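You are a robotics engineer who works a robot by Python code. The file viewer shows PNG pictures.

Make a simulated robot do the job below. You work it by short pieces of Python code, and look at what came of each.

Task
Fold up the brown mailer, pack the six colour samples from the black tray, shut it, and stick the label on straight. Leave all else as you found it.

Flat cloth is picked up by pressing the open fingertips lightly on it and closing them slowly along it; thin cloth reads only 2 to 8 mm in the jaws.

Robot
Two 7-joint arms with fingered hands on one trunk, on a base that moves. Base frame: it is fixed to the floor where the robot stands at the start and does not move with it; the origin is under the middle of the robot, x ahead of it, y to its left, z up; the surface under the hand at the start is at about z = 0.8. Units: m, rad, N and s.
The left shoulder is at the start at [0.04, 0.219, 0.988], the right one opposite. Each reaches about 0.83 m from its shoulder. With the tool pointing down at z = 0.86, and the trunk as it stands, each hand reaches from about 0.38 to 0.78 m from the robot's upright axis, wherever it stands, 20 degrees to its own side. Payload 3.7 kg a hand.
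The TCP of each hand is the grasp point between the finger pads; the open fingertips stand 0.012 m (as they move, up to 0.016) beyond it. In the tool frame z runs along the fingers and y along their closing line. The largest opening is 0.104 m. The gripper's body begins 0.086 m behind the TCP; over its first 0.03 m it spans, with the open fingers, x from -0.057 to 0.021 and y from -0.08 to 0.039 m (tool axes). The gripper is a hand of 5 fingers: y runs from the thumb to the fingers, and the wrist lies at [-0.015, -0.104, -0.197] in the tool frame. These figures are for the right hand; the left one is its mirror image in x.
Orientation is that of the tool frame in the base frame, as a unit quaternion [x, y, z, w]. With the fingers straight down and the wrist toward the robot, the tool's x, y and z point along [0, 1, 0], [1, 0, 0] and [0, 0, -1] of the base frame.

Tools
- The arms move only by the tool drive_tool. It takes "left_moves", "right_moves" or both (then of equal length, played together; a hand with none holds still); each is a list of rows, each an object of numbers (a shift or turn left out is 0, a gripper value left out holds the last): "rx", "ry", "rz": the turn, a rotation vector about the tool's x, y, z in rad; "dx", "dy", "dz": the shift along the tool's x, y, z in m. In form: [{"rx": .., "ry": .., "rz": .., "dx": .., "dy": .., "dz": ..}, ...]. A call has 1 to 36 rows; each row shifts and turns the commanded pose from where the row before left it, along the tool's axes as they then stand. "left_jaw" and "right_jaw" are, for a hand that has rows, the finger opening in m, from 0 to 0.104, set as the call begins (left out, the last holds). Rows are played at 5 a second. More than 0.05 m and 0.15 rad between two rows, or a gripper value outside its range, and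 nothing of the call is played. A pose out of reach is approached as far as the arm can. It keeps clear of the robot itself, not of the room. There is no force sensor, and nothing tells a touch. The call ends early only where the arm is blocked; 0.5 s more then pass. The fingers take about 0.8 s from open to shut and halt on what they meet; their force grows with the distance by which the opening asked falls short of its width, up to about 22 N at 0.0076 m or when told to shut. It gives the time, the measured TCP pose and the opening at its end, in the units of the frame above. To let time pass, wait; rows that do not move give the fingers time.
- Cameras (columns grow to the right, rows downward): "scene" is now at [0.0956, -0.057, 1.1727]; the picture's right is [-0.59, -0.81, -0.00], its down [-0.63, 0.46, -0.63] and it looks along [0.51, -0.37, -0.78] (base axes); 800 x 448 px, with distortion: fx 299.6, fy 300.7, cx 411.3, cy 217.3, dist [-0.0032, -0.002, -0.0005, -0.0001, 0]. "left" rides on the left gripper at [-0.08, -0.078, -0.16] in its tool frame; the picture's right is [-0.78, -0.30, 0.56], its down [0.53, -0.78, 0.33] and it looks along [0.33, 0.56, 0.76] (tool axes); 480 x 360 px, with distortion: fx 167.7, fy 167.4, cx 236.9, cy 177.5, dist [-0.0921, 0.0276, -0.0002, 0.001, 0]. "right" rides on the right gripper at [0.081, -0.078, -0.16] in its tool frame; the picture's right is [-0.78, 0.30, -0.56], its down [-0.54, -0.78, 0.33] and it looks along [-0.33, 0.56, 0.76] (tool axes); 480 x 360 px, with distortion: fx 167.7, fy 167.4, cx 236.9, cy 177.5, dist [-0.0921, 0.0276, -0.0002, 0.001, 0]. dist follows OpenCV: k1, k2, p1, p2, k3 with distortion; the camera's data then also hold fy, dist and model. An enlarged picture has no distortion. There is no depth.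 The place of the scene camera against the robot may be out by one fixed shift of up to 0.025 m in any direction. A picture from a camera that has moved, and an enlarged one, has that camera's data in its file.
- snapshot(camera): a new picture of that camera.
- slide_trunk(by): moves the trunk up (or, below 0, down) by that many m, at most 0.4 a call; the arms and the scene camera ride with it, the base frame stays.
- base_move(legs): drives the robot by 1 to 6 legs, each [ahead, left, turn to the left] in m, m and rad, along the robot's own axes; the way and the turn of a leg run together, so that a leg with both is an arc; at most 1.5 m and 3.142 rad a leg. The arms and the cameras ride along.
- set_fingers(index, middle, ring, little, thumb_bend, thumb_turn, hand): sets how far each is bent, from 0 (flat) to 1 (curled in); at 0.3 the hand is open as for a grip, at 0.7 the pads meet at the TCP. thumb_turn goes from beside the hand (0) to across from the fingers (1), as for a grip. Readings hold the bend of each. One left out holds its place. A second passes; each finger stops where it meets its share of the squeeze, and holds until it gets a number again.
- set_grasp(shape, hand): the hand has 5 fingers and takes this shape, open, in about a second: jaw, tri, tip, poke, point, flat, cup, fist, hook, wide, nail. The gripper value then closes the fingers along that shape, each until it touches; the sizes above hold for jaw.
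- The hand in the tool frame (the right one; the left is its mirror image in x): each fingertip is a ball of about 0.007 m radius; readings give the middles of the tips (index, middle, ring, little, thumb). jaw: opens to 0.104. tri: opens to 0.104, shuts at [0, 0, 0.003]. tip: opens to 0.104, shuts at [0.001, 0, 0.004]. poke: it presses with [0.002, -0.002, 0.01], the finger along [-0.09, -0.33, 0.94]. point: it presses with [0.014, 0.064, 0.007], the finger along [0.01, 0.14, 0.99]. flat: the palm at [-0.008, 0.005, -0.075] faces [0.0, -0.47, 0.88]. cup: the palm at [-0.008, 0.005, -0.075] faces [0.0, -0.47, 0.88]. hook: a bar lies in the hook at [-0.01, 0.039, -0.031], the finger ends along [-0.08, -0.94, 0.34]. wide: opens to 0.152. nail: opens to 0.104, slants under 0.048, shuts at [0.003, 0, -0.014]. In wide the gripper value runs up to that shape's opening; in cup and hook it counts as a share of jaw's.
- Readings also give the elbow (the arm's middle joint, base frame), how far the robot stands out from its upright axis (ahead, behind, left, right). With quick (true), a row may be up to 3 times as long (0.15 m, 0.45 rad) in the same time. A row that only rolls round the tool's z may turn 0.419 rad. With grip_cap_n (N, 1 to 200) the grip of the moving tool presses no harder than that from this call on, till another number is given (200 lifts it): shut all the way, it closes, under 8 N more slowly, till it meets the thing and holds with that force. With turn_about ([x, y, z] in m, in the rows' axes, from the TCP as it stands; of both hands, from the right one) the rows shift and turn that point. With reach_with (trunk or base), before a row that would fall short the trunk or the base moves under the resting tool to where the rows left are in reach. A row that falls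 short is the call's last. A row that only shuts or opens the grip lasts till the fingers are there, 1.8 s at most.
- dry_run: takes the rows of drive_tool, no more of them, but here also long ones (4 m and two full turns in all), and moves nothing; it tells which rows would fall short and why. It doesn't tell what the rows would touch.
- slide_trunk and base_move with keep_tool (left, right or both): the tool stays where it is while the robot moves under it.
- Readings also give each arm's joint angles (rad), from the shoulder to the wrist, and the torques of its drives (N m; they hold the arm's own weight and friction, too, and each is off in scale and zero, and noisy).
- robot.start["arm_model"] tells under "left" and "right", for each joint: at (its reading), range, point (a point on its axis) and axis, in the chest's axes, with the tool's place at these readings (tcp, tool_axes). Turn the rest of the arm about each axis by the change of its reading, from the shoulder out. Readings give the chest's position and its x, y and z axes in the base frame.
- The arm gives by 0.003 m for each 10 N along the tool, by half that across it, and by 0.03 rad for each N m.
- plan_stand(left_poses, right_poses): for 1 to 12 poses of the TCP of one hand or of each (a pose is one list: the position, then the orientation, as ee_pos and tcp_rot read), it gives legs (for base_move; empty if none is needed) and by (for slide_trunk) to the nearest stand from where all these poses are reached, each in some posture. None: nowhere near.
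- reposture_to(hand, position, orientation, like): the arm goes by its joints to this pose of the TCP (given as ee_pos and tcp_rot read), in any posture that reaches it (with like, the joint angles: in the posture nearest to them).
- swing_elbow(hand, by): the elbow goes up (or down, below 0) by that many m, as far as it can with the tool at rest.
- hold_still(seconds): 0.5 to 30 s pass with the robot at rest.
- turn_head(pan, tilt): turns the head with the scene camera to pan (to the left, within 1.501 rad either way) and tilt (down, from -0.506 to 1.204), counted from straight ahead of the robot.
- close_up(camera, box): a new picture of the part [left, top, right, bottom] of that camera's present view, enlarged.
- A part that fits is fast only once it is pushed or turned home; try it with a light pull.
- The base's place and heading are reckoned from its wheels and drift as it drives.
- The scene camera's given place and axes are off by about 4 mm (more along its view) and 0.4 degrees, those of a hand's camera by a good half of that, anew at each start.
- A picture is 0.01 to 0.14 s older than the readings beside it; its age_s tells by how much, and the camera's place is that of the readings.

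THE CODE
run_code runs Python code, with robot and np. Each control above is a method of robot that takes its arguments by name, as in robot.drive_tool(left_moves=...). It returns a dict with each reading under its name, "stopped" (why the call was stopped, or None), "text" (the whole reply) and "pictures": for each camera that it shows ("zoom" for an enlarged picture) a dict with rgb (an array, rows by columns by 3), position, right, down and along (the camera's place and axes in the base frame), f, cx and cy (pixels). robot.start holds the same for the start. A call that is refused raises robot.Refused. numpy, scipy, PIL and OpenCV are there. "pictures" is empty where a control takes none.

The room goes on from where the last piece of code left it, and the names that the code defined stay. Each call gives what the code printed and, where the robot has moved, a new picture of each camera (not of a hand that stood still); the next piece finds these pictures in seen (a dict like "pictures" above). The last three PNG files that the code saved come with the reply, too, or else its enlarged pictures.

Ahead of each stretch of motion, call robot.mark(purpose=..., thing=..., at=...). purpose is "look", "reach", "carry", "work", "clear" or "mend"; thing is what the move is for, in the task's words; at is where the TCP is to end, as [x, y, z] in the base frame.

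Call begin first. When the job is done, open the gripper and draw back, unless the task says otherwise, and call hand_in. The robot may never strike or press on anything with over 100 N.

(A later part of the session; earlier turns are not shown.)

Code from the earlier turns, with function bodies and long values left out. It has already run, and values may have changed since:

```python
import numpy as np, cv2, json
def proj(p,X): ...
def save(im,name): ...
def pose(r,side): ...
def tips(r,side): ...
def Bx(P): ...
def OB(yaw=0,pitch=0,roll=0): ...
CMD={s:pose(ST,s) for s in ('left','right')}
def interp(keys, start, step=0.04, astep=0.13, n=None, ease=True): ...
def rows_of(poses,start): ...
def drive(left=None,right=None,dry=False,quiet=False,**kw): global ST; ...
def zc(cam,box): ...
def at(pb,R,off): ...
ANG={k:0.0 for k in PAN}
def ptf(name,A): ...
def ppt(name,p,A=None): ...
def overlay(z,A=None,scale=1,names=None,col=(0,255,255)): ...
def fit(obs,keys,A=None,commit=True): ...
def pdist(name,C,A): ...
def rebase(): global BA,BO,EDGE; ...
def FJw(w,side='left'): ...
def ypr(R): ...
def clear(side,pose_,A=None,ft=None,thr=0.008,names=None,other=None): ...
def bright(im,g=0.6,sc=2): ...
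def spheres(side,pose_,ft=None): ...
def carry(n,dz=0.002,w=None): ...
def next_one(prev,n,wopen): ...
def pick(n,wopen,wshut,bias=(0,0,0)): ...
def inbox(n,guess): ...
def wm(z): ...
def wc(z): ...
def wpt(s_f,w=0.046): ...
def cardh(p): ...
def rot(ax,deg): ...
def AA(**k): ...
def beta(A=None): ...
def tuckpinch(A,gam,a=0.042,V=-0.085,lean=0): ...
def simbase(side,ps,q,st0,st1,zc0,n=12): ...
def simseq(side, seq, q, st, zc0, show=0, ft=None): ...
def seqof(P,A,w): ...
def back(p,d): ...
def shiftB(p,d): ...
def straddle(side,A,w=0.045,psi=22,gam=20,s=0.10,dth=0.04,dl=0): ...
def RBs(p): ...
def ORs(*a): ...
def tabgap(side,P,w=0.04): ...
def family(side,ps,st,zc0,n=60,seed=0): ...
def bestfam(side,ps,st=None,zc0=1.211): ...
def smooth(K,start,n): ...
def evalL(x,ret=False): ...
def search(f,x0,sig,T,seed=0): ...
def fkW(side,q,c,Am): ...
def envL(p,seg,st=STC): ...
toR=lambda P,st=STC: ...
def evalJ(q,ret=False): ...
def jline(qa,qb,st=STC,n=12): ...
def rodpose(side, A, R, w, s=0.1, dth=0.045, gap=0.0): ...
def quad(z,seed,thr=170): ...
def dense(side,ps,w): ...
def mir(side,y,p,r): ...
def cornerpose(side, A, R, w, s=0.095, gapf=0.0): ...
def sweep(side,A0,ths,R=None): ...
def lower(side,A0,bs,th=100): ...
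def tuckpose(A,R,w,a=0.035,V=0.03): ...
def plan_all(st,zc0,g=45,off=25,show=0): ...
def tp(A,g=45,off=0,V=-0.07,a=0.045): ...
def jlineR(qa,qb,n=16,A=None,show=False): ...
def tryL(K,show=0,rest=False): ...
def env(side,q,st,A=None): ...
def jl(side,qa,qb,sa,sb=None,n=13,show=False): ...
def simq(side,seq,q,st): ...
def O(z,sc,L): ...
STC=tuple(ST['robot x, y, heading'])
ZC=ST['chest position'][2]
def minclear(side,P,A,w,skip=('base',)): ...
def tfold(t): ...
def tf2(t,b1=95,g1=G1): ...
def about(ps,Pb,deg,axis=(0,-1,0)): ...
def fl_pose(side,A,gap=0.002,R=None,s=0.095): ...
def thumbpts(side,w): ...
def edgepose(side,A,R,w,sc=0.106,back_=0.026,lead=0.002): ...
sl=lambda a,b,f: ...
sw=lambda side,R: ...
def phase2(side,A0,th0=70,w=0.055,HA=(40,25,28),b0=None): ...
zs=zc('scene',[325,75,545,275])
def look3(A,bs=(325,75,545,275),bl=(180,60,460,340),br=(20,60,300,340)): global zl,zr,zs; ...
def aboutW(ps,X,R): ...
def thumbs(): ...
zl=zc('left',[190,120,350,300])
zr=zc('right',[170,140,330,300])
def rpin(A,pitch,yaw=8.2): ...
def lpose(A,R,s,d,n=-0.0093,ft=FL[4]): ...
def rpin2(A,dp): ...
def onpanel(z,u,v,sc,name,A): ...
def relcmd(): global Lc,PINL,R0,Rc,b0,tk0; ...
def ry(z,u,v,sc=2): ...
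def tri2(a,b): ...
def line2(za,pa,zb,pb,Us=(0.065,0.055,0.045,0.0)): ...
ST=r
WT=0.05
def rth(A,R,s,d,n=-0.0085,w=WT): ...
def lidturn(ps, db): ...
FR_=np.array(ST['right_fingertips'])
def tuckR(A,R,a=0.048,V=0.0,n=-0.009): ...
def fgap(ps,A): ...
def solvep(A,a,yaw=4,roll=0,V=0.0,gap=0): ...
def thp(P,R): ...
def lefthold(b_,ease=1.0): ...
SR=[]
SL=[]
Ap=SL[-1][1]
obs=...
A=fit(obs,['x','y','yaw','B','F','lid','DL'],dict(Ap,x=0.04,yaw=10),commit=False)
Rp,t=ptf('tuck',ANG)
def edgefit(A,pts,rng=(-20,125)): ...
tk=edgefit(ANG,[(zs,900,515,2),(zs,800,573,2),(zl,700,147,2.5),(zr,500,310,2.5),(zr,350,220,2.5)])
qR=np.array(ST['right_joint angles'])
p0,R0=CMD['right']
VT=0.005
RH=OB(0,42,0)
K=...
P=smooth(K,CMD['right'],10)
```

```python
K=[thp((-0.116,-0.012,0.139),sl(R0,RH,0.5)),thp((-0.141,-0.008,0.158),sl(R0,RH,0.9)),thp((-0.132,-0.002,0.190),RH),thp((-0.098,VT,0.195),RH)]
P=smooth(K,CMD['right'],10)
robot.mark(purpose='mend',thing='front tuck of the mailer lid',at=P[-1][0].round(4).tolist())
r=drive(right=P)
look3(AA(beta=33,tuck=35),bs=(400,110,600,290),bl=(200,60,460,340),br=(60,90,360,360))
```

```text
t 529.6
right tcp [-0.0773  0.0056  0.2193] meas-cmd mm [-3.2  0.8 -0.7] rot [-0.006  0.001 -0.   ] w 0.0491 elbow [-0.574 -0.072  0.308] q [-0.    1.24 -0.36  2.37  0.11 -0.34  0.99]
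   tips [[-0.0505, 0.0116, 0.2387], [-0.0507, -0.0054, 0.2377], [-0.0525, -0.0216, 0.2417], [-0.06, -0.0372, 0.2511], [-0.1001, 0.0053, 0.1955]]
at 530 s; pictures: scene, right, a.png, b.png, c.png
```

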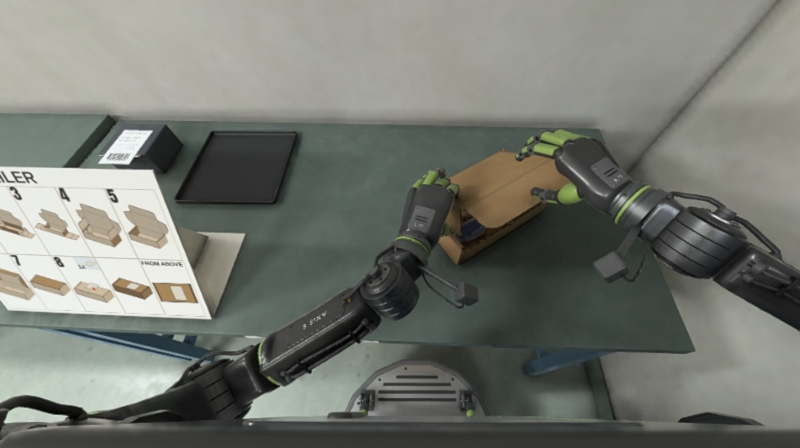

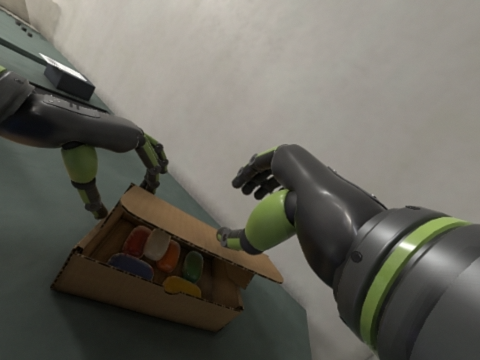

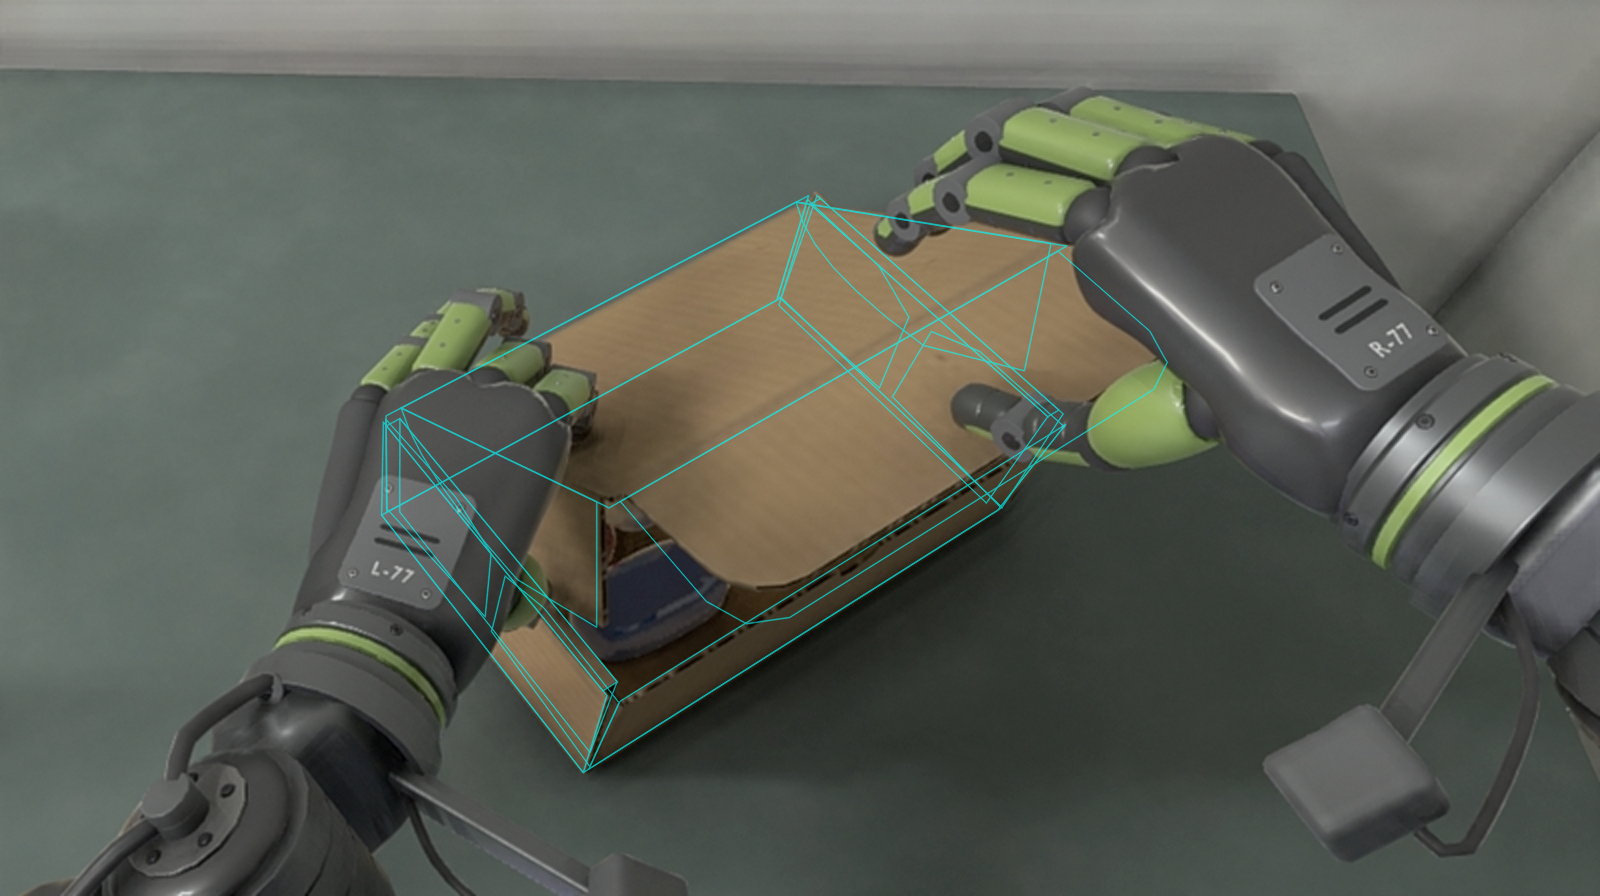

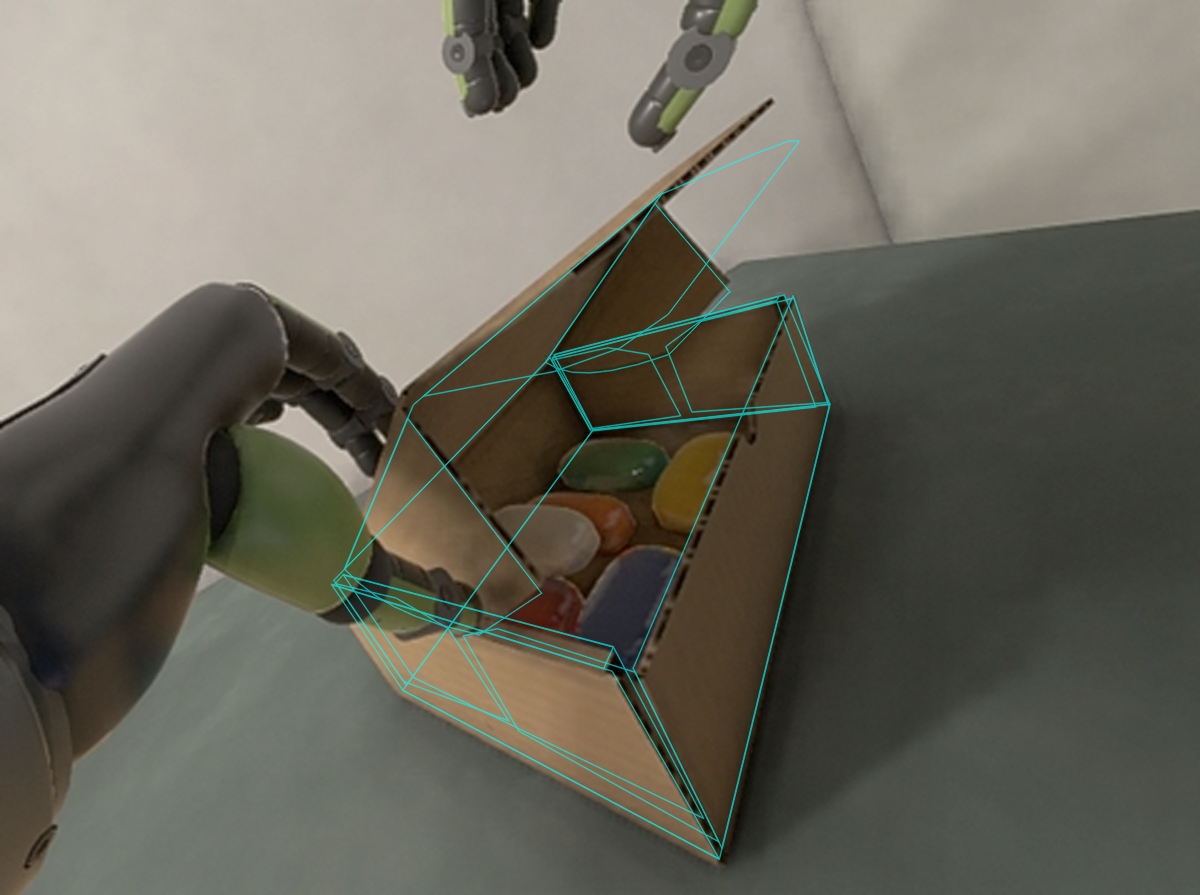

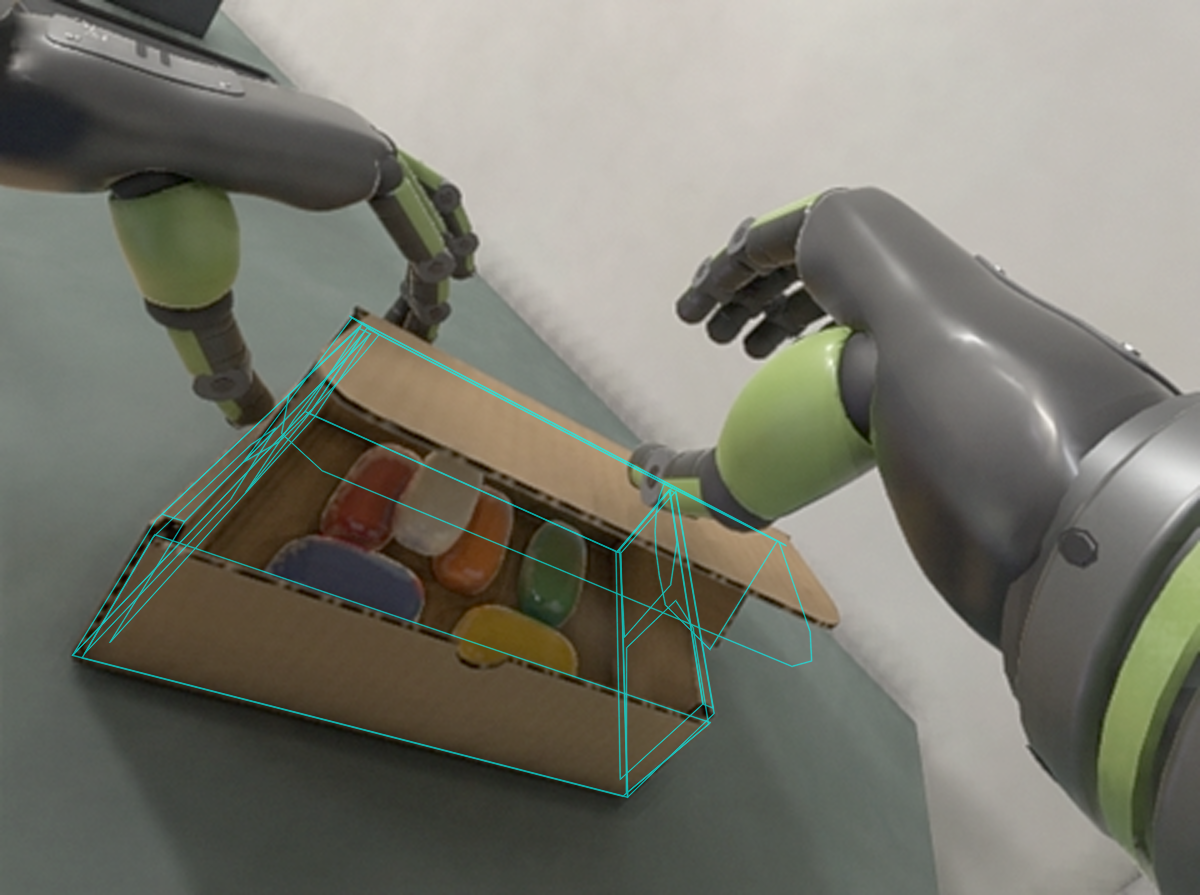

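```python
obs=O(zs,2,[(588,770,'base',(-0.079,0.126)),(612,705,'F',(-0.1525,0.123)),(606,499,'lid',(0.3065,0.115))])+O(zl,2.5,[(727,863,'base',(-0.079,0.126)),(826,392,'base',(-0.079,-0.126)),(793,300,'F',(-0.1525,-0.123)),(640,683,'F',(-0.1525,0.123)),(403,393,'lid',(0.3065,0.115)),(540,592,'DL',(0.277,0.179)),(728,280,'DR',(0.277,-0.179))])+O(zr,2.5,[(77,657,'base',(-0.079,0.126)),(155,535,'F',(-0.1525,0.123)),(356,309,'lid',(0.3065,0.115)),(629,795,'base',(-0.079,-0.126)),(707,720,'F',(-0.1525,-0.123)),(719,645,'DR',(0.277,-0.179)),(786,538,'lid',(0.3065,-0.115))])
A=fit(obs,['x','y','yaw','B','F','lid','DL','DR'],AA(beta=34),commit=False); print(beta(A))
tk=edgefit(A,[(zs,900,524,2),(zs,800,580,2),(zl,740,128,2.5),(zl,600,250,2.5),(zr,500,478,2.5),(zr,750,594,2.5)]); print(tk); A['tuck']=tk[0]
ANG.update(A); rebase(); thumbs()
z3=zc('right',[200,260,280,330]); save(bright(z3['rgb'],0.55,2),'a.png')
z2=zc('left',[310,130,380,185]); save(bright(z2['rgb'],0.55,2),'b.png')
def hook(A,pitch,a,w,V=0.02,yaw=0):
    F=np.array(FJw(w,'right')); return at(ppt('tuck',(0.3065+a,V,-0.0078),A),OB(yaw,pitch,0),F[1])
for w in (0.012,0.02,0.028):
  for psi in (15,22,30,38,46):
    A_=AA(beta=35,tuck=55); 
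    for a in np.arange(0.066,0.01,-0.0005):
        ps=hook(A_,psi+20,a,w); D=dense('right',ps,w); g=(pdist('tuck',D['th'][0],A_)-D['th'][1]).min()
        if g<0 and a<0.06: break
    Rp,t=ptf('tuck',A_); L=(D['th'][0][-1]-t)@Rp-[0.374,0,0]; print(w,psi,'a %.4f'%a,'thumb tip past edge %.4f below %.4f'%(L[0],L[2]))
```

```text
{'x': -0.0002, 'y': 0.0004, 'yaw': 0.3, 'B': 88.6, 'F': 86.7, 'lid': 56.8, 'DL': 86.8, 'DR': 84.0} res mm [2.3 3.5 1.  1.1 7.1 2.7 3.4 0.9 1.7 1.4 1.7 0.4 0.6 0.9 1.4 0.8 1.3]
34.58288523364437
(np.float64(22.5), array([ 1.6, -0.3, -1. , -1.1,  0.6,  0.9]))
frame [ 0.4556 -0.3952  0.8   ] 28.61180029605504 edge -0.12655692065269258
left [-55.9  45.8  -7. ] thumb [-0.0325  0.1284  0.0928] on flap [ 0.1024  0.0518 -0.0105] {'lid': ('tip1', -2), 'FL': ('tip4', 10), 'DL': ('tip4', 2), 'OL': ('tip4', 7), 'TL': ('tip4', 7), 'IL': ('tip4', 9)}
right [-0.3 42.   0. ] thumb [-0.0998  0.0055  0.1955] on flap [0.2161 0.0078 0.1203] {'tuck': ('tip4', 10)}
0.012 15 a 0.0495 thumb tip past edge 0.0085 below -0.0025
0.012 22 a 0.0505 thumb tip past edge 0.0087 below 0.0007
0.012 30 a 0.0510 thumb tip past edge 0.0077 below 0.0042
0.012 38 a 0.0500 thumb tip past edge 0.0048 below 0.0075
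0.012 46 a 0.0430 thumb tip past edge -0.0045 below 0.0104
0.02 15 a 0.0420 thumb tip past edge 0.0087 below -0.0004
0.02 22 a 0.0425 thumb tip past edge 0.0081 below 0.0037
0.02 30 a 0.0395 thumb tip past edge 0.0032 below 0.0082
0.02 38 a 0.0325 thumb tip past edge -0.0064 below 0.0124
0.02 46 a 0.0235 thumb tip past edge -0.0185 below 0.0162
0.028 15 a 0.0340 thumb tip past edge 0.0085 below 0.0017
0.028 22 a 0.0325 thumb tip past edge 0.0055 below 0.0067
0.028 30 a 0.0280 thumb tip past edge -0.0014 below 0.0122
0.028 38 a 0.0210 thumb tip past edge -0.0116 below 0.0173
0.028 46 a 0.0105 thumb tip past edge -0.0259 below 0.0220
at 530 s; pictures: a.png, b.png
```

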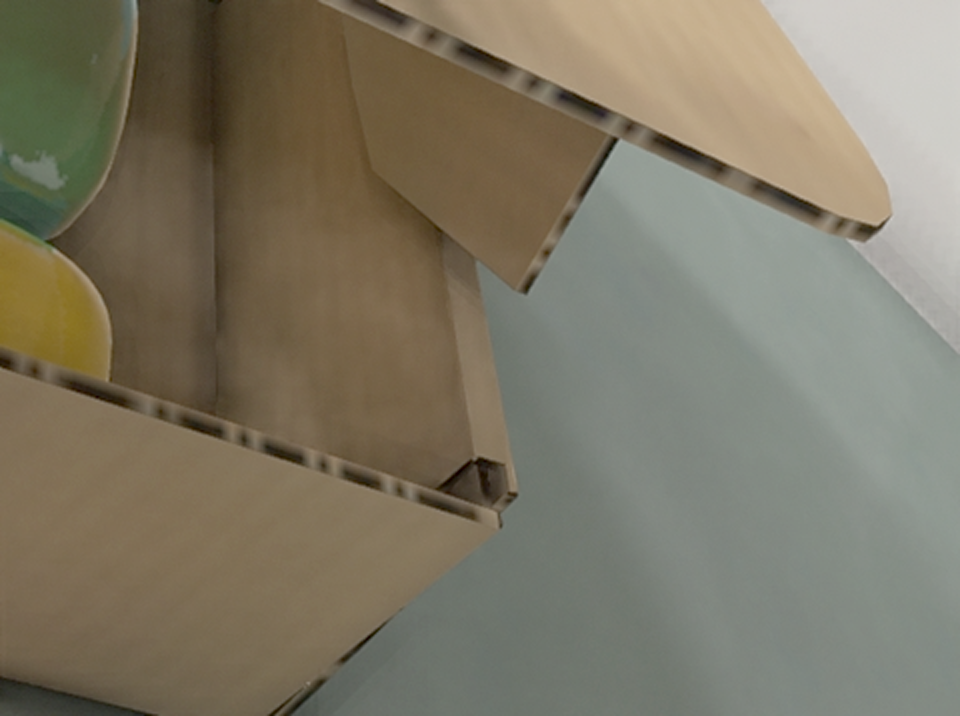

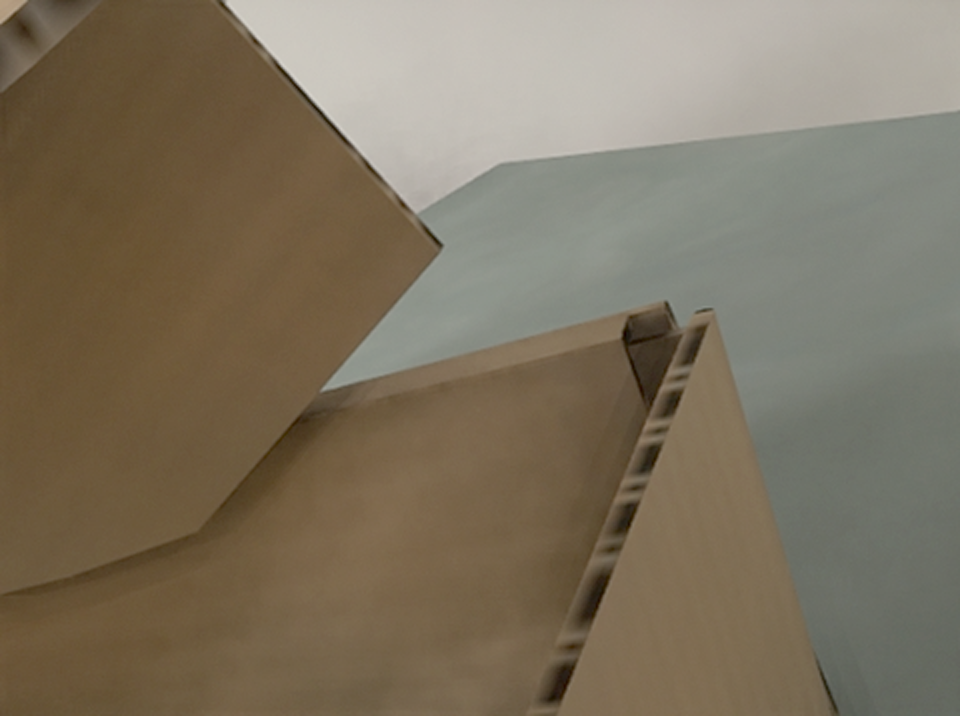

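```python
qR=np.array(ST['right_joint angles']); qL=np.array(ST['left_joint angles']); b0=beta(); tk0=ANG['tuck']
WB=0.085; FB=np.array(FJw(WB,'left'))
def backstop(yaw,pitch,roll,V=-0.012,z=0.064,gap=0.0,A=None):
    A=A or ANG; R=OB(yaw,pitch,roll); Rp,t=ptf('B',A); X=ppt('B',(0.079+z,V,-0.0083-gap),A); ps=at(X,R,FB[0])
    th=(Bx(ps[0]+R@FB[4])-t)@Rp; return ps,th
for pitch in (12,18):
  for roll in (-8,-14,-20):
    for yaw in np.arange(-75,-110,-0.25):
        ps,th=backstop(yaw,pitch,roll)
        if th[2]<-0.0093: break
    print(pitch,roll,yaw,'thumb',Bx(ps[0]+ps[1]@FB[4]).round(3),clear('left',ps,AA(beta=45),FB,thr=0.012),simseq('left',seqof(interp([(ps[0]+[0,0,0.06],ps[1]),ps],CMD['left']),ANG,WB),qL,STC,ZC))
WH=0.02; FH=np.array(FJw(WH,'right')); seq=[]
for tk,b_,p,a in ((tk0,b0,30,0.045),(32,b0,30,0.044),(40,b0,31,0.043),(47,b0,38,0.0425),(55,b0,46,0.0425),(63,34.3,54,0.0425),(72,34,61,0.0425),(81,33.7,63,0.0425),(90,33.4,61,0.0425),(98,33.2,57,0.0425),(104,33,54,0.0425),(104,28,54,0.0425),(104,24,55,0.0425),(103,20.5,55,0.0425)):
    A_=AA(beta=b_,tuck=tk); pp=hook(A_,p,a,WH); seq.append((pp,A_,WH)); D=dense('right',pp,WH)
    print(tk,b_,'psi',round(p+b_-tk),'thumb gap %.1f'%((pdist('tuck',D['th'][0],A_)-D['th'][1]).min()*1000),clear('right',pp,A_,FH,thr=0.012,other=spheres('left',ps,FB)))
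print(simseq('right',seqof(interp([seq[0][0]],CMD['right']),ANG,WH)+seq,qR,STC,ZC,2))
```

```text
12 -8 -88.5 thumb [0.09  0.086 0.047] {'B': ('f0', 0), 'lid': ('f0', 0)} (array([ 1.1302,  0.3077, -1.4801,  1.2246,  1.4102, -0.5415, -0.1045]), 'err 0.0001 marg 0.48 card 0.061 cab 0.477 lid 0.118 table 0.064 sw 0.35 dq 0.35')
12 -14 -89.75 thumb [0.09  0.086 0.047] {'B': ('tip0', 0), 'lid': ('f0', 1)} (array([ 1.1281,  0.2886, -1.4623,  1.1253,  1.6847, -0.5765, -0.3239]), 'err 0.0001 marg 0.48 card 0.061 cab 0.477 lid 0.125 table 0.064 sw 0.35 dq 0.44')
12 -20 -91.0 thumb [0.09  0.086 0.047] {'B': ('tip0', 0), 'lid': ('f0', 2)} (array([ 1.1139,  0.2555, -1.4199,  1.0072,  1.8921, -0.6602, -0.5018]), 'err 0.0001 marg 0.48 card 0.061 cab 0.477 lid 0.129 table 0.064 sw 0.35 dq 0.55')
18 -8 -89.25 thumb [0.089 0.084 0.037] {'B': ('f0', 0), 'lid': ('f0', 0)} (array([ 1.1944,  0.3408, -1.67  ,  1.2458,  1.5868, -0.3005, -0.1709]), 'err 0.0002 marg 0.48 card 0.061 cab 0.477 lid 0.110 table 0.064 sw 0.36 dq 0.59')
18 -14 -91.0 thumb [0.089 0.084 0.037] {'B': ('tip0', 0), 'lid': ('f0', 1)} (array([ 1.1421,  0.3225, -1.5693,  1.1442,  1.9227, -0.4106, -0.5123]), 'err 0.0002 marg 0.48 card 0.060 cab 0.477 lid 0.116 table 0.064 sw 0.36 dq 0.63')
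18 -20 -93.0 thumb [0.089 0.084 0.037] {'B': ('tip0', 0), 'lid': ('f0', 2)} (array([ 1.0906,  0.2833, -1.4533,  1.0175,  2.0765, -0.566 , -0.6894]), 'err 0.0001 marg 0.48 card 0.062 cab 0.477 lid 0.120 table 0.064 sw 0.36 dq 0.91')
22.5 34.58288523364437 psi 42 thumb gap 6.1 {'tuck': ('tip1', 0)}
32 34.58288523364437 psi 33 thumb gap 2.8 {'tuck': ('tip1', 0)}
40 34.58288523364437 psi 26 thumb gap 0.7 {'tuck': ('tip1', 0)}
47 34.58288523364437 psi 26 thumb gap 0.3 {'tuck': ('tip1', 0)}
55 34.58288523364437 psi 26 thumb gap 0.3 {'tuck': ('tip1', 0)}
63 34.3 psi 25 thumb gap 0.3 {'tuck': ('tip1', 0)}
72 34 psi 23 thumb gap -0.0 {'tuck': ('tip1', 0)}
81 33.7 psi 16 thumb gap 0.2 {'tuck': ('tip1', 0)}
90 33.4 psi 4 thumb gap 3.1 {'tuck': ('tip1', 0)}
98 33.2 psi -8 thumb gap 8.1 {'tuck': ('tip1', 0)}
104 33 psi -17 thumb gap 12.2 {'F': ('tip4', 12), 'tuck': ('tip1', 0)}
104 28 psi -22 thumb gap 14.5 {'F': ('tip4', 4), 'tuck': ('tip1', 0)}
104 24 psi -25 thumb gap 15.9 {'F': ('tip4', 4), 'tuck': ('tip1', 0)}
103 20.5 psi -28 thumb gap 17.0 {'F': ('tip1', 6), 'tuck': ('tip1', 0)}
0 e0.000 m0.11 card0.561 cab0.168 lid0.168 tab0.251 sw0.26 dq0.09 el [-0.01 -0.73  1.12] [ 0.04  1.29 -0.45  2.4   0.17 -0.41  0.97]
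2 e0.000 m0.08 card0.558 cab0.168 lid0.170 tab0.250 sw0.25 dq0.00 el [-0.01 -0.74  1.13] [ 0.08  1.31 -0.54  2.44  0.23 -0.49  0.92]
4 e0.000 m0.10 card0.560 cab0.167 lid0.174 tab0.233 sw0.26 dq0.06 el [-0.01 -0.73  1.12] [ 0.    1.28 -0.51  2.41  0.14 -0.45  0.94]
6 e0.000 m0.23 card0.561 cab0.125 lid0.173 tab0.164 sw0.29 dq0.20 el [-0.08 -0.69  1.04] [-0.38  0.98 -0.22  2.28 -0.33 -0.12  1.08]
8 e0.000 m0.45 card0.561 cab0.073 lid0.174 tab0.089 sw0.35 dq0.21 el [-0.12 -0.59  0.97] [-0.45  0.57 -0.07  2.06 -0.48  0.33  0.96]
10 e0.000 m0.50 card0.559 cab0.078 lid0.182 tab0.077 sw0.36 dq0.05 el [-0.11 -0.58  0.96] [-0.42  0.54 -0.1   2.01 -0.49  0.35  0.94]
12 e0.000 m0.44 card0.555 cab0.101 lid0.192 tab0.098 sw0.35 dq0.09 el [-0.09 -0.62  0.98] [-0.37  0.68 -0.2   2.07 -0.5   0.15  1.03]
14 e0.000 m0.53 card0.558 cab0.088 lid0.195 tab0.070 sw0.37 dq0.07 el [-0.1  -0.6   0.97] [-0.39  0.6  -0.16  1.98 -0.51  0.27  0.98]
15 e0.000 m0.56 card0.557 cab0.086 lid0.196 tab0.061 sw0.37 dq0.03 el [-0.11 -0.59  0.96] [-0.39  0.57 -0.16  1.96 -0.52  0.3   0.96]
(array([-0.3948,  0.5743, -0.1588,  1.9551, -0.5182,  0.299 ,  0.9604]), 'err 0.0002 marg 0.08 card 0.555 cab 0.072 lid 0.168 table 0.061 sw 0.25 dq 0.28')
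at 530 s; pictures: none, as the robot has not moved
```

```python
VH=0.03
H0=hook(AA(tuck=tk0+3),33,0.045,WH,VH); P=smooth([shiftB((H0[0],OB(0,37,0)),(-0.009,-0.005,0.022)),shiftB(H0,(-0.005,0,0.007)),H0],CMD['right'],6)
for pp in P: 
    D=dense('right',pp,WH); print(Bx(pp[0]).round(3),'th %.1f f %.1f'%((pdist('tuck',D['th'][0],ANG)-D['th'][1]).min()*1000,(pdist('tuck',D['f'][0],ANG)-D['f'][1]).min()*1000),clear('right',pp,ANG,FH,thr=0.0,other=spheres('left',pose(ST,'left'))))
print(simseq('right',seqof(P,ANG,WH),qR,STC,ZC))
WB=0.104; FB=np.array(FJw(WB,'left'))
def backstop(yaw,pitch,roll,V=0.045,z=0.058,gap=0.0,A=None):
    A=A or ANG; R=OB(yaw,pitch,roll); ps=at(ppt('B',(0.079+z,V,-0.0083),A),R,FB[0])
    for it in range(40):
        D=dense('left',ps,WB); g=min((pdist(n,D['f'][0],A)-D['f'][1]).min() for n in ('B','lid'))
        if g>gap-0.0002: break
        ps=shiftB(ps,(0.0005,0,0))
    return ps
for Y in ((-60,15,-7),(-65,12,-7),(-70,14,-10),(-70,14,0)):
    ps=backstop(*Y); print(Y,Bx(ps[0]+FB@ps[1].T).round(3)[[0,1,4]].tolist(),clear('left',ps,AA(beta=38),FB,thr=0.025,other=spheres('right',H0,FH)),simseq('left',seqof(interp([(ps[0]+[0,0,0.06],ps[1]),ps],CMD['left']),ANG,WB),qL,STC,ZC))
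```

```text
[-0.083  0.011  0.216] th 18.6 f 46.6 {}
[-0.099  0.022  0.209] th 8.4 f 35.9 {}
[-0.111  0.031  0.201] th 5.8 f 25.2 {}
[-0.115  0.038  0.192] th 7.5 f 14.6 {}
[-0.111  0.041  0.18 ] th 6.9 f 3.5 {}
[-0.106  0.041  0.173] th 9.5 f -2.6 {'tuck': ('tip1', -3)}
(array([-0.0605,  1.2482, -0.4461,  2.4476,  0.115 , -0.4705,  0.9397]), 'err 0.0000 marg 0.03 card 0.551 cab 0.163 lid 0.168 table 0.237 sw 0.24 dq 0.16')
(-60, 15, -7) [[0.094, 0.045, 0.061], [0.109, 0.053, 0.059], [0.039, 0.146, 0.031]] {'B': ('f0', 0), 'lid': ('f0', 0), 'BL': ('th', 16), 'DL': ('th', 15), 'OL': ('th', 10), 'TL': ('th', 10), 'IL': ('th', 17), 'table': ('tip4', 23)} (array([ 0.6052,  0.3653, -1.0212,  1.7311,  0.2462, -0.9357,  0.7377]), 'err 0.0000 marg 0.47 card 0.080 cab 0.477 lid 0.106 table 0.062 sw 0.35 dq 0.26')
(-65, 12, -7) [[0.092, 0.045, 0.061], [0.108, 0.052, 0.059], [0.046, 0.152, 0.037]] {'B': ('f0', 0), 'lid': ('f0', 0), 'BL': ('th', 21), 'DL': ('th', 18), 'OL': ('th', 15), 'TL': ('th', 15), 'IL': ('th', 22), 'table': ('tip4', 29)} (array([ 0.6925,  0.4025, -1.0665,  1.7018,  0.4341, -0.9141,  0.6347]), 'err 0.0000 marg 0.46 card 0.071 cab 0.477 lid 0.116 table 0.063 sw 0.35 dq 0.25')
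(-70, 14, -10) [[0.091, 0.045, 0.061], [0.107, 0.051, 0.058], [0.053, 0.154, 0.033]] {'B': ('f0', 0), 'lid': ('f0', 0), 'BL': ('th', 23), 'DL': ('th', 24), 'OL': ('th', 18), 'TL': ('th', 18), 'table': ('tip4', 25)} (array([ 0.7613,  0.4728, -1.1551,  1.6635,  0.5859, -0.741 ,  0.5884]), 'err 0.0000 marg 0.46 card 0.064 cab 0.477 lid 0.128 table 0.063 sw 0.35 dq 0.27')
(-70, 14, 0) [[0.094, 0.045, 0.061], [0.11, 0.051, 0.061], [0.06, 0.156, 0.034]] {'B': ('f0', 0), 'lid': ('f0', 0), 'BL': ('th', 22), 'DL': ('th', 21), 'OL': ('th', 17), 'TL': ('th', 17), 'IL': ('th', 24), 'table': ('tip4', 26)} (array([ 0.7319,  0.4285, -1.1335,  1.7029,  0.3972, -0.8684,  0.5699]), 'err 0.0000 marg 0.47 card 0.067 cab 0.477 lid 0.116 table 0.063 sw 0.35 dq 0.25')
at 530 s; pictures: none, as the robot has not moved
```

```python
VH=0.0
H0=hook(AA(tuck=tk0+3),33,0.044,WH,VH); P=smooth([shiftB((H0[0],OB(0,37,0)),(-0.008,-0.002,0.022)),shiftB(H0,(-0.004,0,0.007)),H0],CMD['right'],6)
P=[shiftB(p,(0.002,0,0)) for p in P]   # the right arm reads about 2-3 mm short in U
print(simseq('right',seqof(P,ANG,WH),qR,STC,ZC))
print(robot.dry_run(right_moves=rows_of(P,CMD['right']))['text'][:200])
robot.mark(purpose='mend',thing='front tuck of the mailer lid',at=P[-1][0].round(4).tolist())
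r=drive(right=P,right_jaw=WH)
Rp,t=ptf('tuck',ANG); print(((Bx(tips(ST,'right'))-t)@Rp-[0.3065,0,0]).round(4).tolist())
zl=zc('left',[260,70,400,175]); save(overlay(dict(zl,rgb=bright(zl['rgb'],0.75,1)),AA(tuck=tk0+3),scale=2),'a.png')
```

```text
(array([-0.0366,  1.3147, -0.4359,  2.3665,  0.1586, -0.3648,  0.9652]), 'err 0.0001 marg 0.11 card 0.567 cab 0.164 lid 0.166 table 0.236 sw 0.26 dq 0.17')
every row is in reach
right fingertips at the last pose, as now bent (base frame): [[0.381, -0.416, 0.987], [0.39, -0.431, 0.987], [0.397, -0.447, 0.991], [0.399, -0.462, 1.001], [0.336, -0.448, 0.952
t 531.4
right tcp [-0.104   0.0103  0.1731] meas-cmd mm [-1.4 -0.7  0.2] rot [-0.009 -0.    -0.001] w 0.0191 elbow [-0.582 -0.072  0.328] q [-0.05  1.31 -0.42  2.38  0.17 -0.38  0.94]
   tips [[-0.0866, 0.0162, 0.1787], [-0.0881, -0.0006, 0.179], [-0.0892, -0.0175, 0.1836], [-0.0938, -0.0323, 0.1947], [-0.119, 0.0104, 0.1587]]
[[0.0428, 0.0162, -0.0057], [0.0443, -0.0006, -0.0057], [0.0463, -0.0175, -0.0099], [0.0532, -0.0323, -0.0198], [0.0702, 0.0104, 0.0206]]
at 531 s; pictures: scene, right, a.png
```

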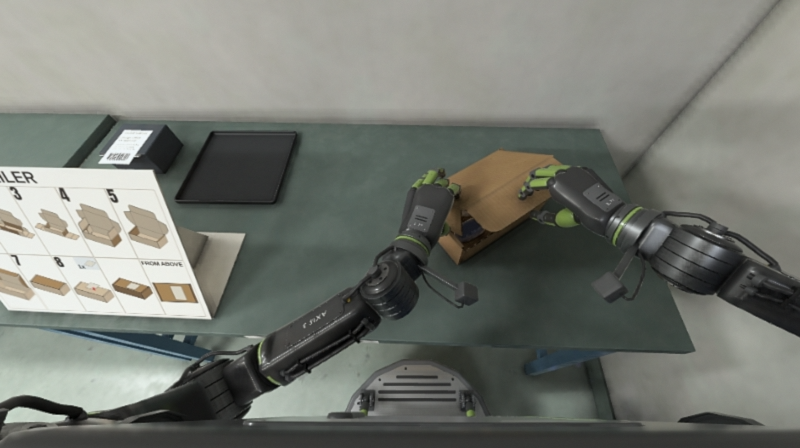

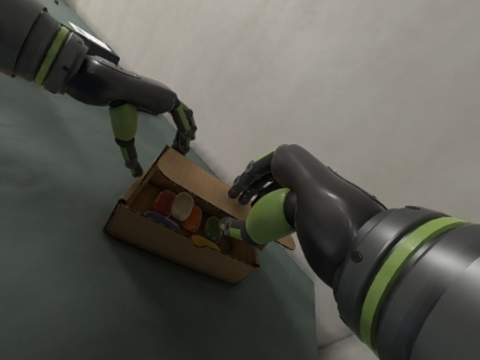

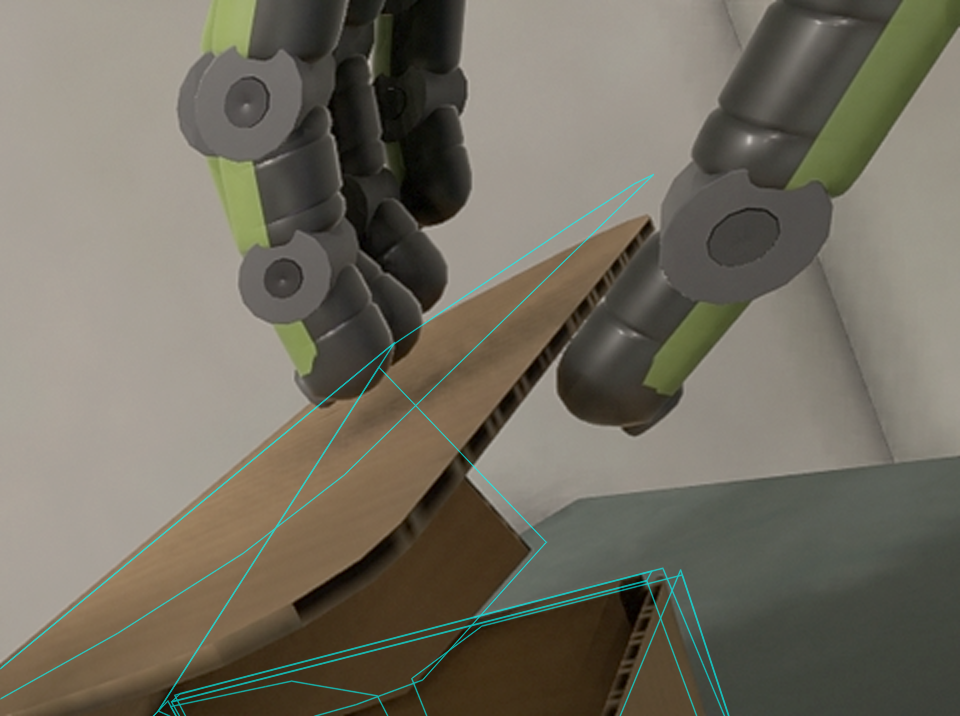

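```python
zs=zc('scene',[440,140,600,260]); zr=zc('right',[120,130,310,280]); zl=zc('left',[220,90,380,240])
save(overlay(dict(zs,rgb=bright(zs['rgb'],0.8,1)),AA(tuck=tk0+3),scale=2),'a.png'); save(overlay(dict(zl,rgb=bright(zl['rgb'],0.7,1)),AA(tuck=tk0+3),scale=2.5),'b.png'); save(overlay(dict(zr,rgb=bright(zr['rgb'],0.7,1)),AA(tuck=tk0+3),scale=2.5),'c.png')
for s,z in (('right',zl),):
    print(((proj(z,tips(ST,s))+0.5)*2.5-0.5).round())
print(ST['right_fingertips'],ST['right_bend'],ST['chest position'])
```

```text
[[655. 194.]
 [691. 165.]
 [715. 120.]
 [738.  43.]
 [902. 203.]]
[[0.0058, 0.0176, 0.0047], [-0.011, 0.0165, 0.0038], [-0.0279, 0.018, -0.0005], [-0.0428, 0.0201, -0.0122], [0.0002, -0.0204, 0.0039]] [0.63, 0.63, 0.62, 0.62, 0.62, 1.0] [-0.0283, -0.2119, 1.217]
at 531 s; pictures: a.png, b.png, c.png
```

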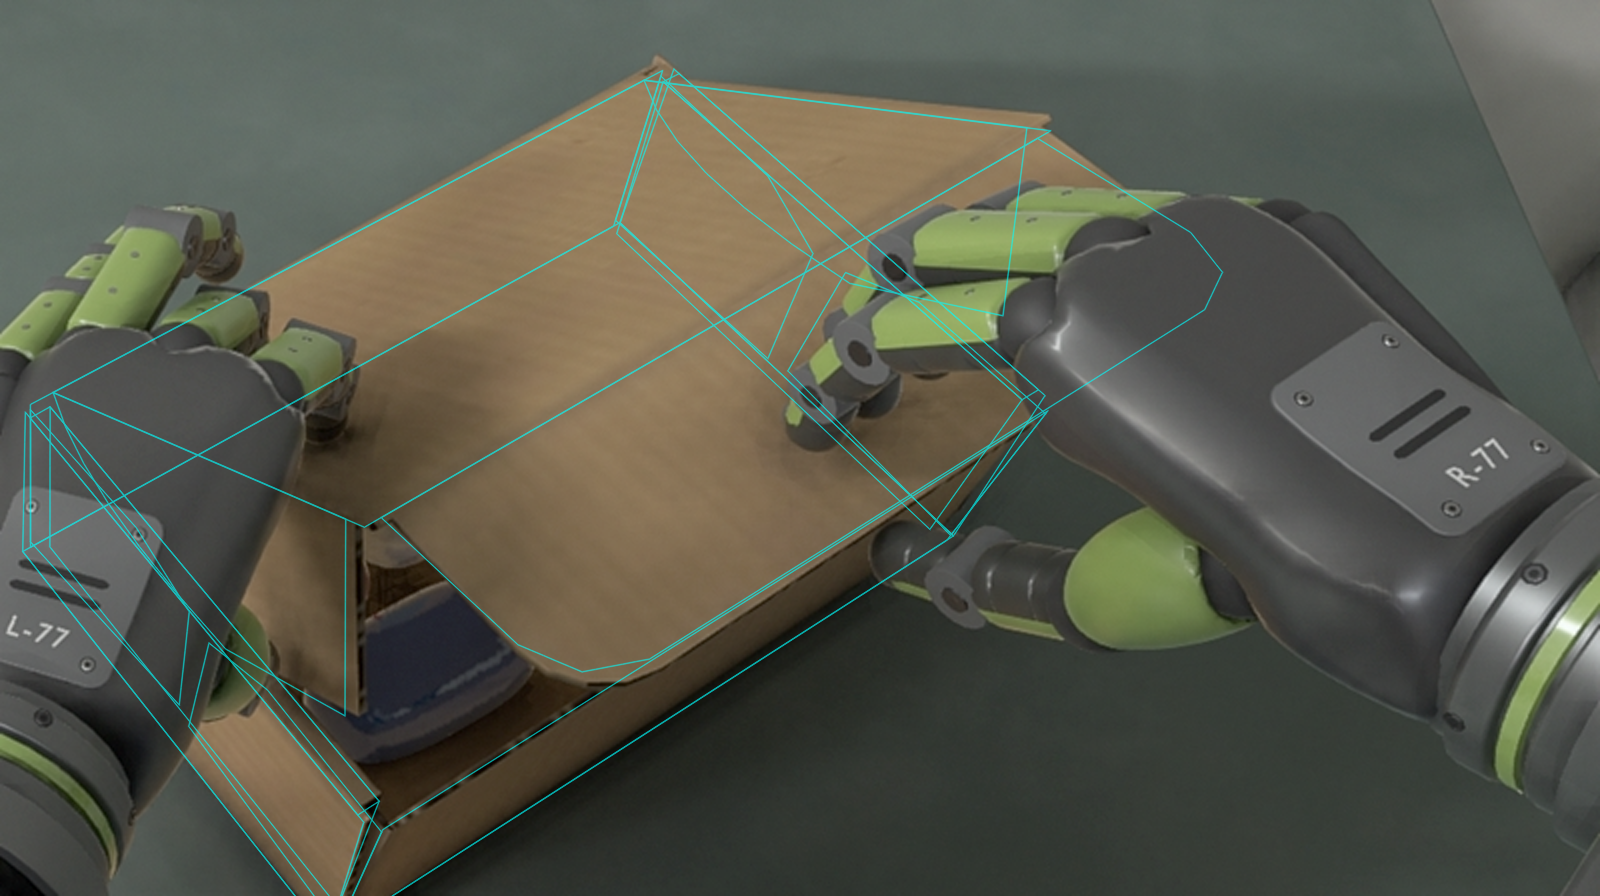

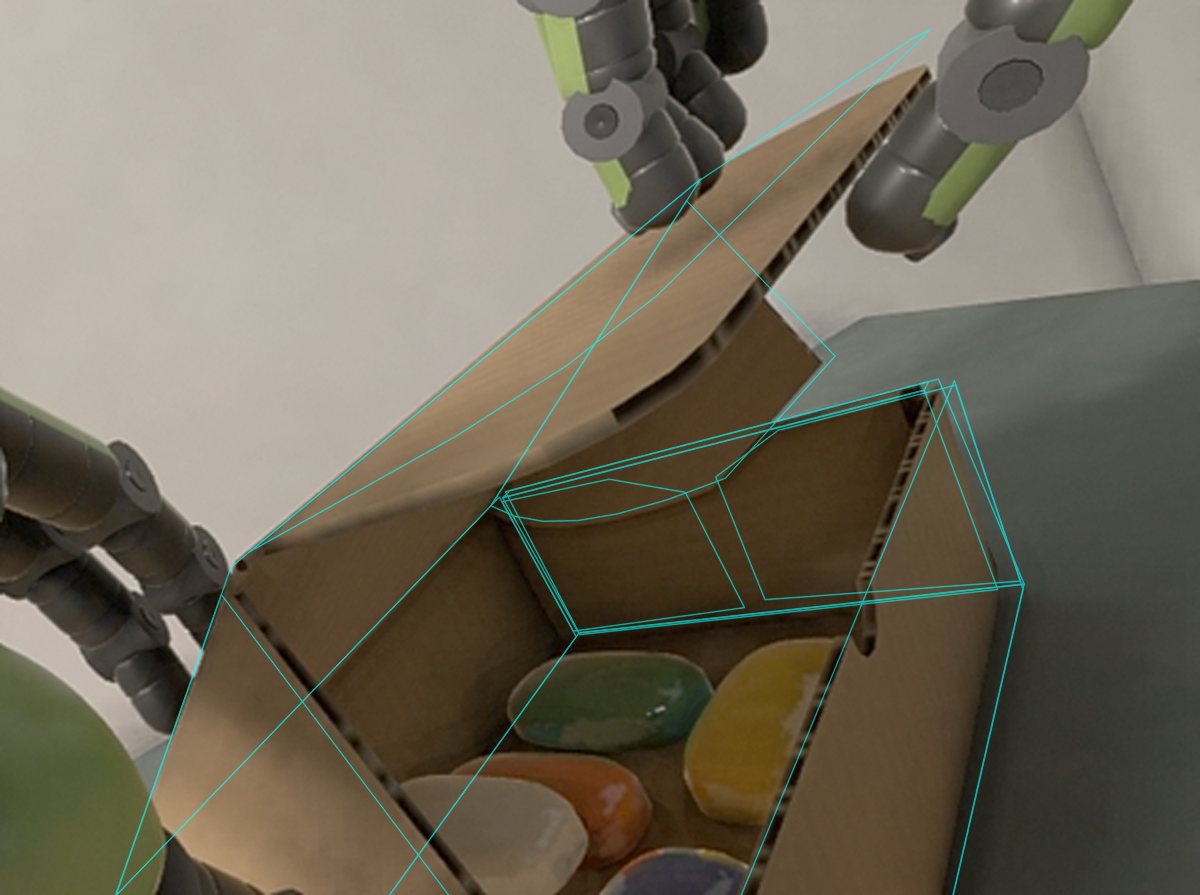

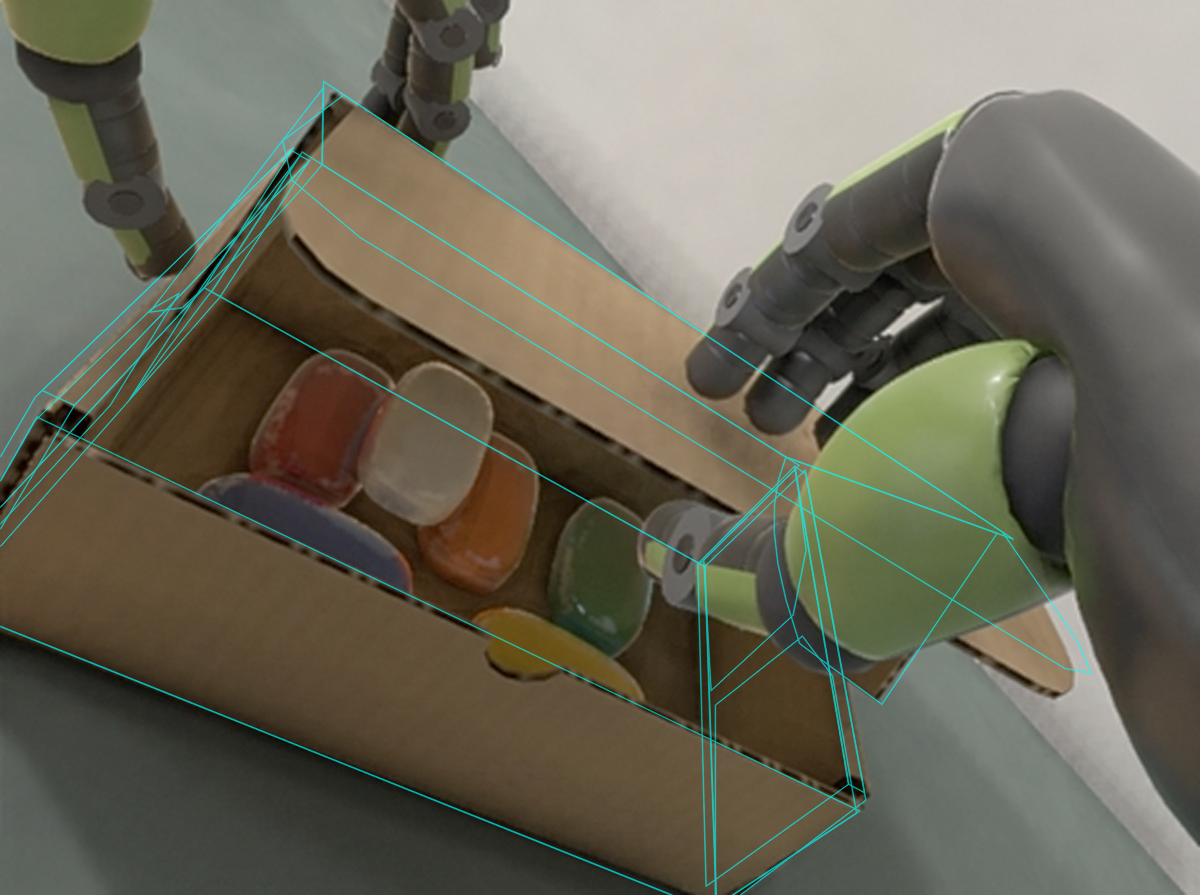

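```python
obs=O(zs,2,[(1050,118,'lid',(0.3065,-0.115)),(368,526,'lid',(0.3065,0.115)),(390,828,'F',(-0.1525,0.123)),(360,712,'DL',(0.277,0.179)),(657,60,'B',(0.1525,-0.123))])+O(zl,2.5,[(236,567,'lid',(0.3065,0.115)),(820,362,'DR',(0.277,-0.179)),(940,392,'F',(-0.1525,-0.123)),(997,590,'base',(-0.079,-0.126))])+O(zr,2.5,[(336,96,'lid',(0.3065,0.115)),(50,425,'F',(-0.1525,0.123)),(856,808,'F',(-0.1525,-0.123)),(882,698,'DR',(0.277,-0.179))])
A=fit(obs,['x','y','yaw','B','lid'],ANG,commit=False); print(beta(A))
pts=[(zs,800,577,2),(zs,960,473,2),(zl,800,238,2.5),(zl,900,105,2.5),(zr,500,380,2.5),(zr,700,495,2.5),(zr,1020,675,2.5)]
tk=edgefit(A,pts); print(tk); A['tuck']=tk[0]
E=line2(zl,[(800*0.8,238*0.8),(900*0.8,105*0.8)],zs,[(800,577),(960,473)],Us=(0,)) if 0 else None
Rp,t=ptf('tuck',A); print(((Bx(tips(ST,'right'))-t)@Rp-[0.3065,0,0]).round(4).tolist()); print(clear('right',pose(ST,'right'),A,ST['right_fingertips'],thr=0.02))
z2=zc('left',[325,95,375,135]); save(bright(z2['rgb'],0.6,2),'a.png')
z3=zc('scene',[515,200,555,230]); save(bright(z3['rgb'],0.6,1.2),'b.png')
```

```text
{'x': 0.0023, 'y': -0.0011, 'yaw': 1.0, 'B': 89.0, 'lid': 56.7} res mm [1.4 0.9 1.1 2.1 1.5 1.2 1.3 3.3 3.7 2.1 0.7 3.3 0.4]
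34.343297616096464
(np.float64(33.0), array([-0.3, -0. ,  0. , -1.2,  0.3,  0.4, -0.3]))
[[0.0422, 0.0188, -0.0141], [0.0439, 0.0021, -0.0143], [0.0454, -0.0148, -0.0189], [0.0506, -0.0295, -0.0298], [0.0741, 0.0137, 0.0067]]
{'tuck': ('tip4', 0)}
at 531 s; pictures: a.png, b.png
```

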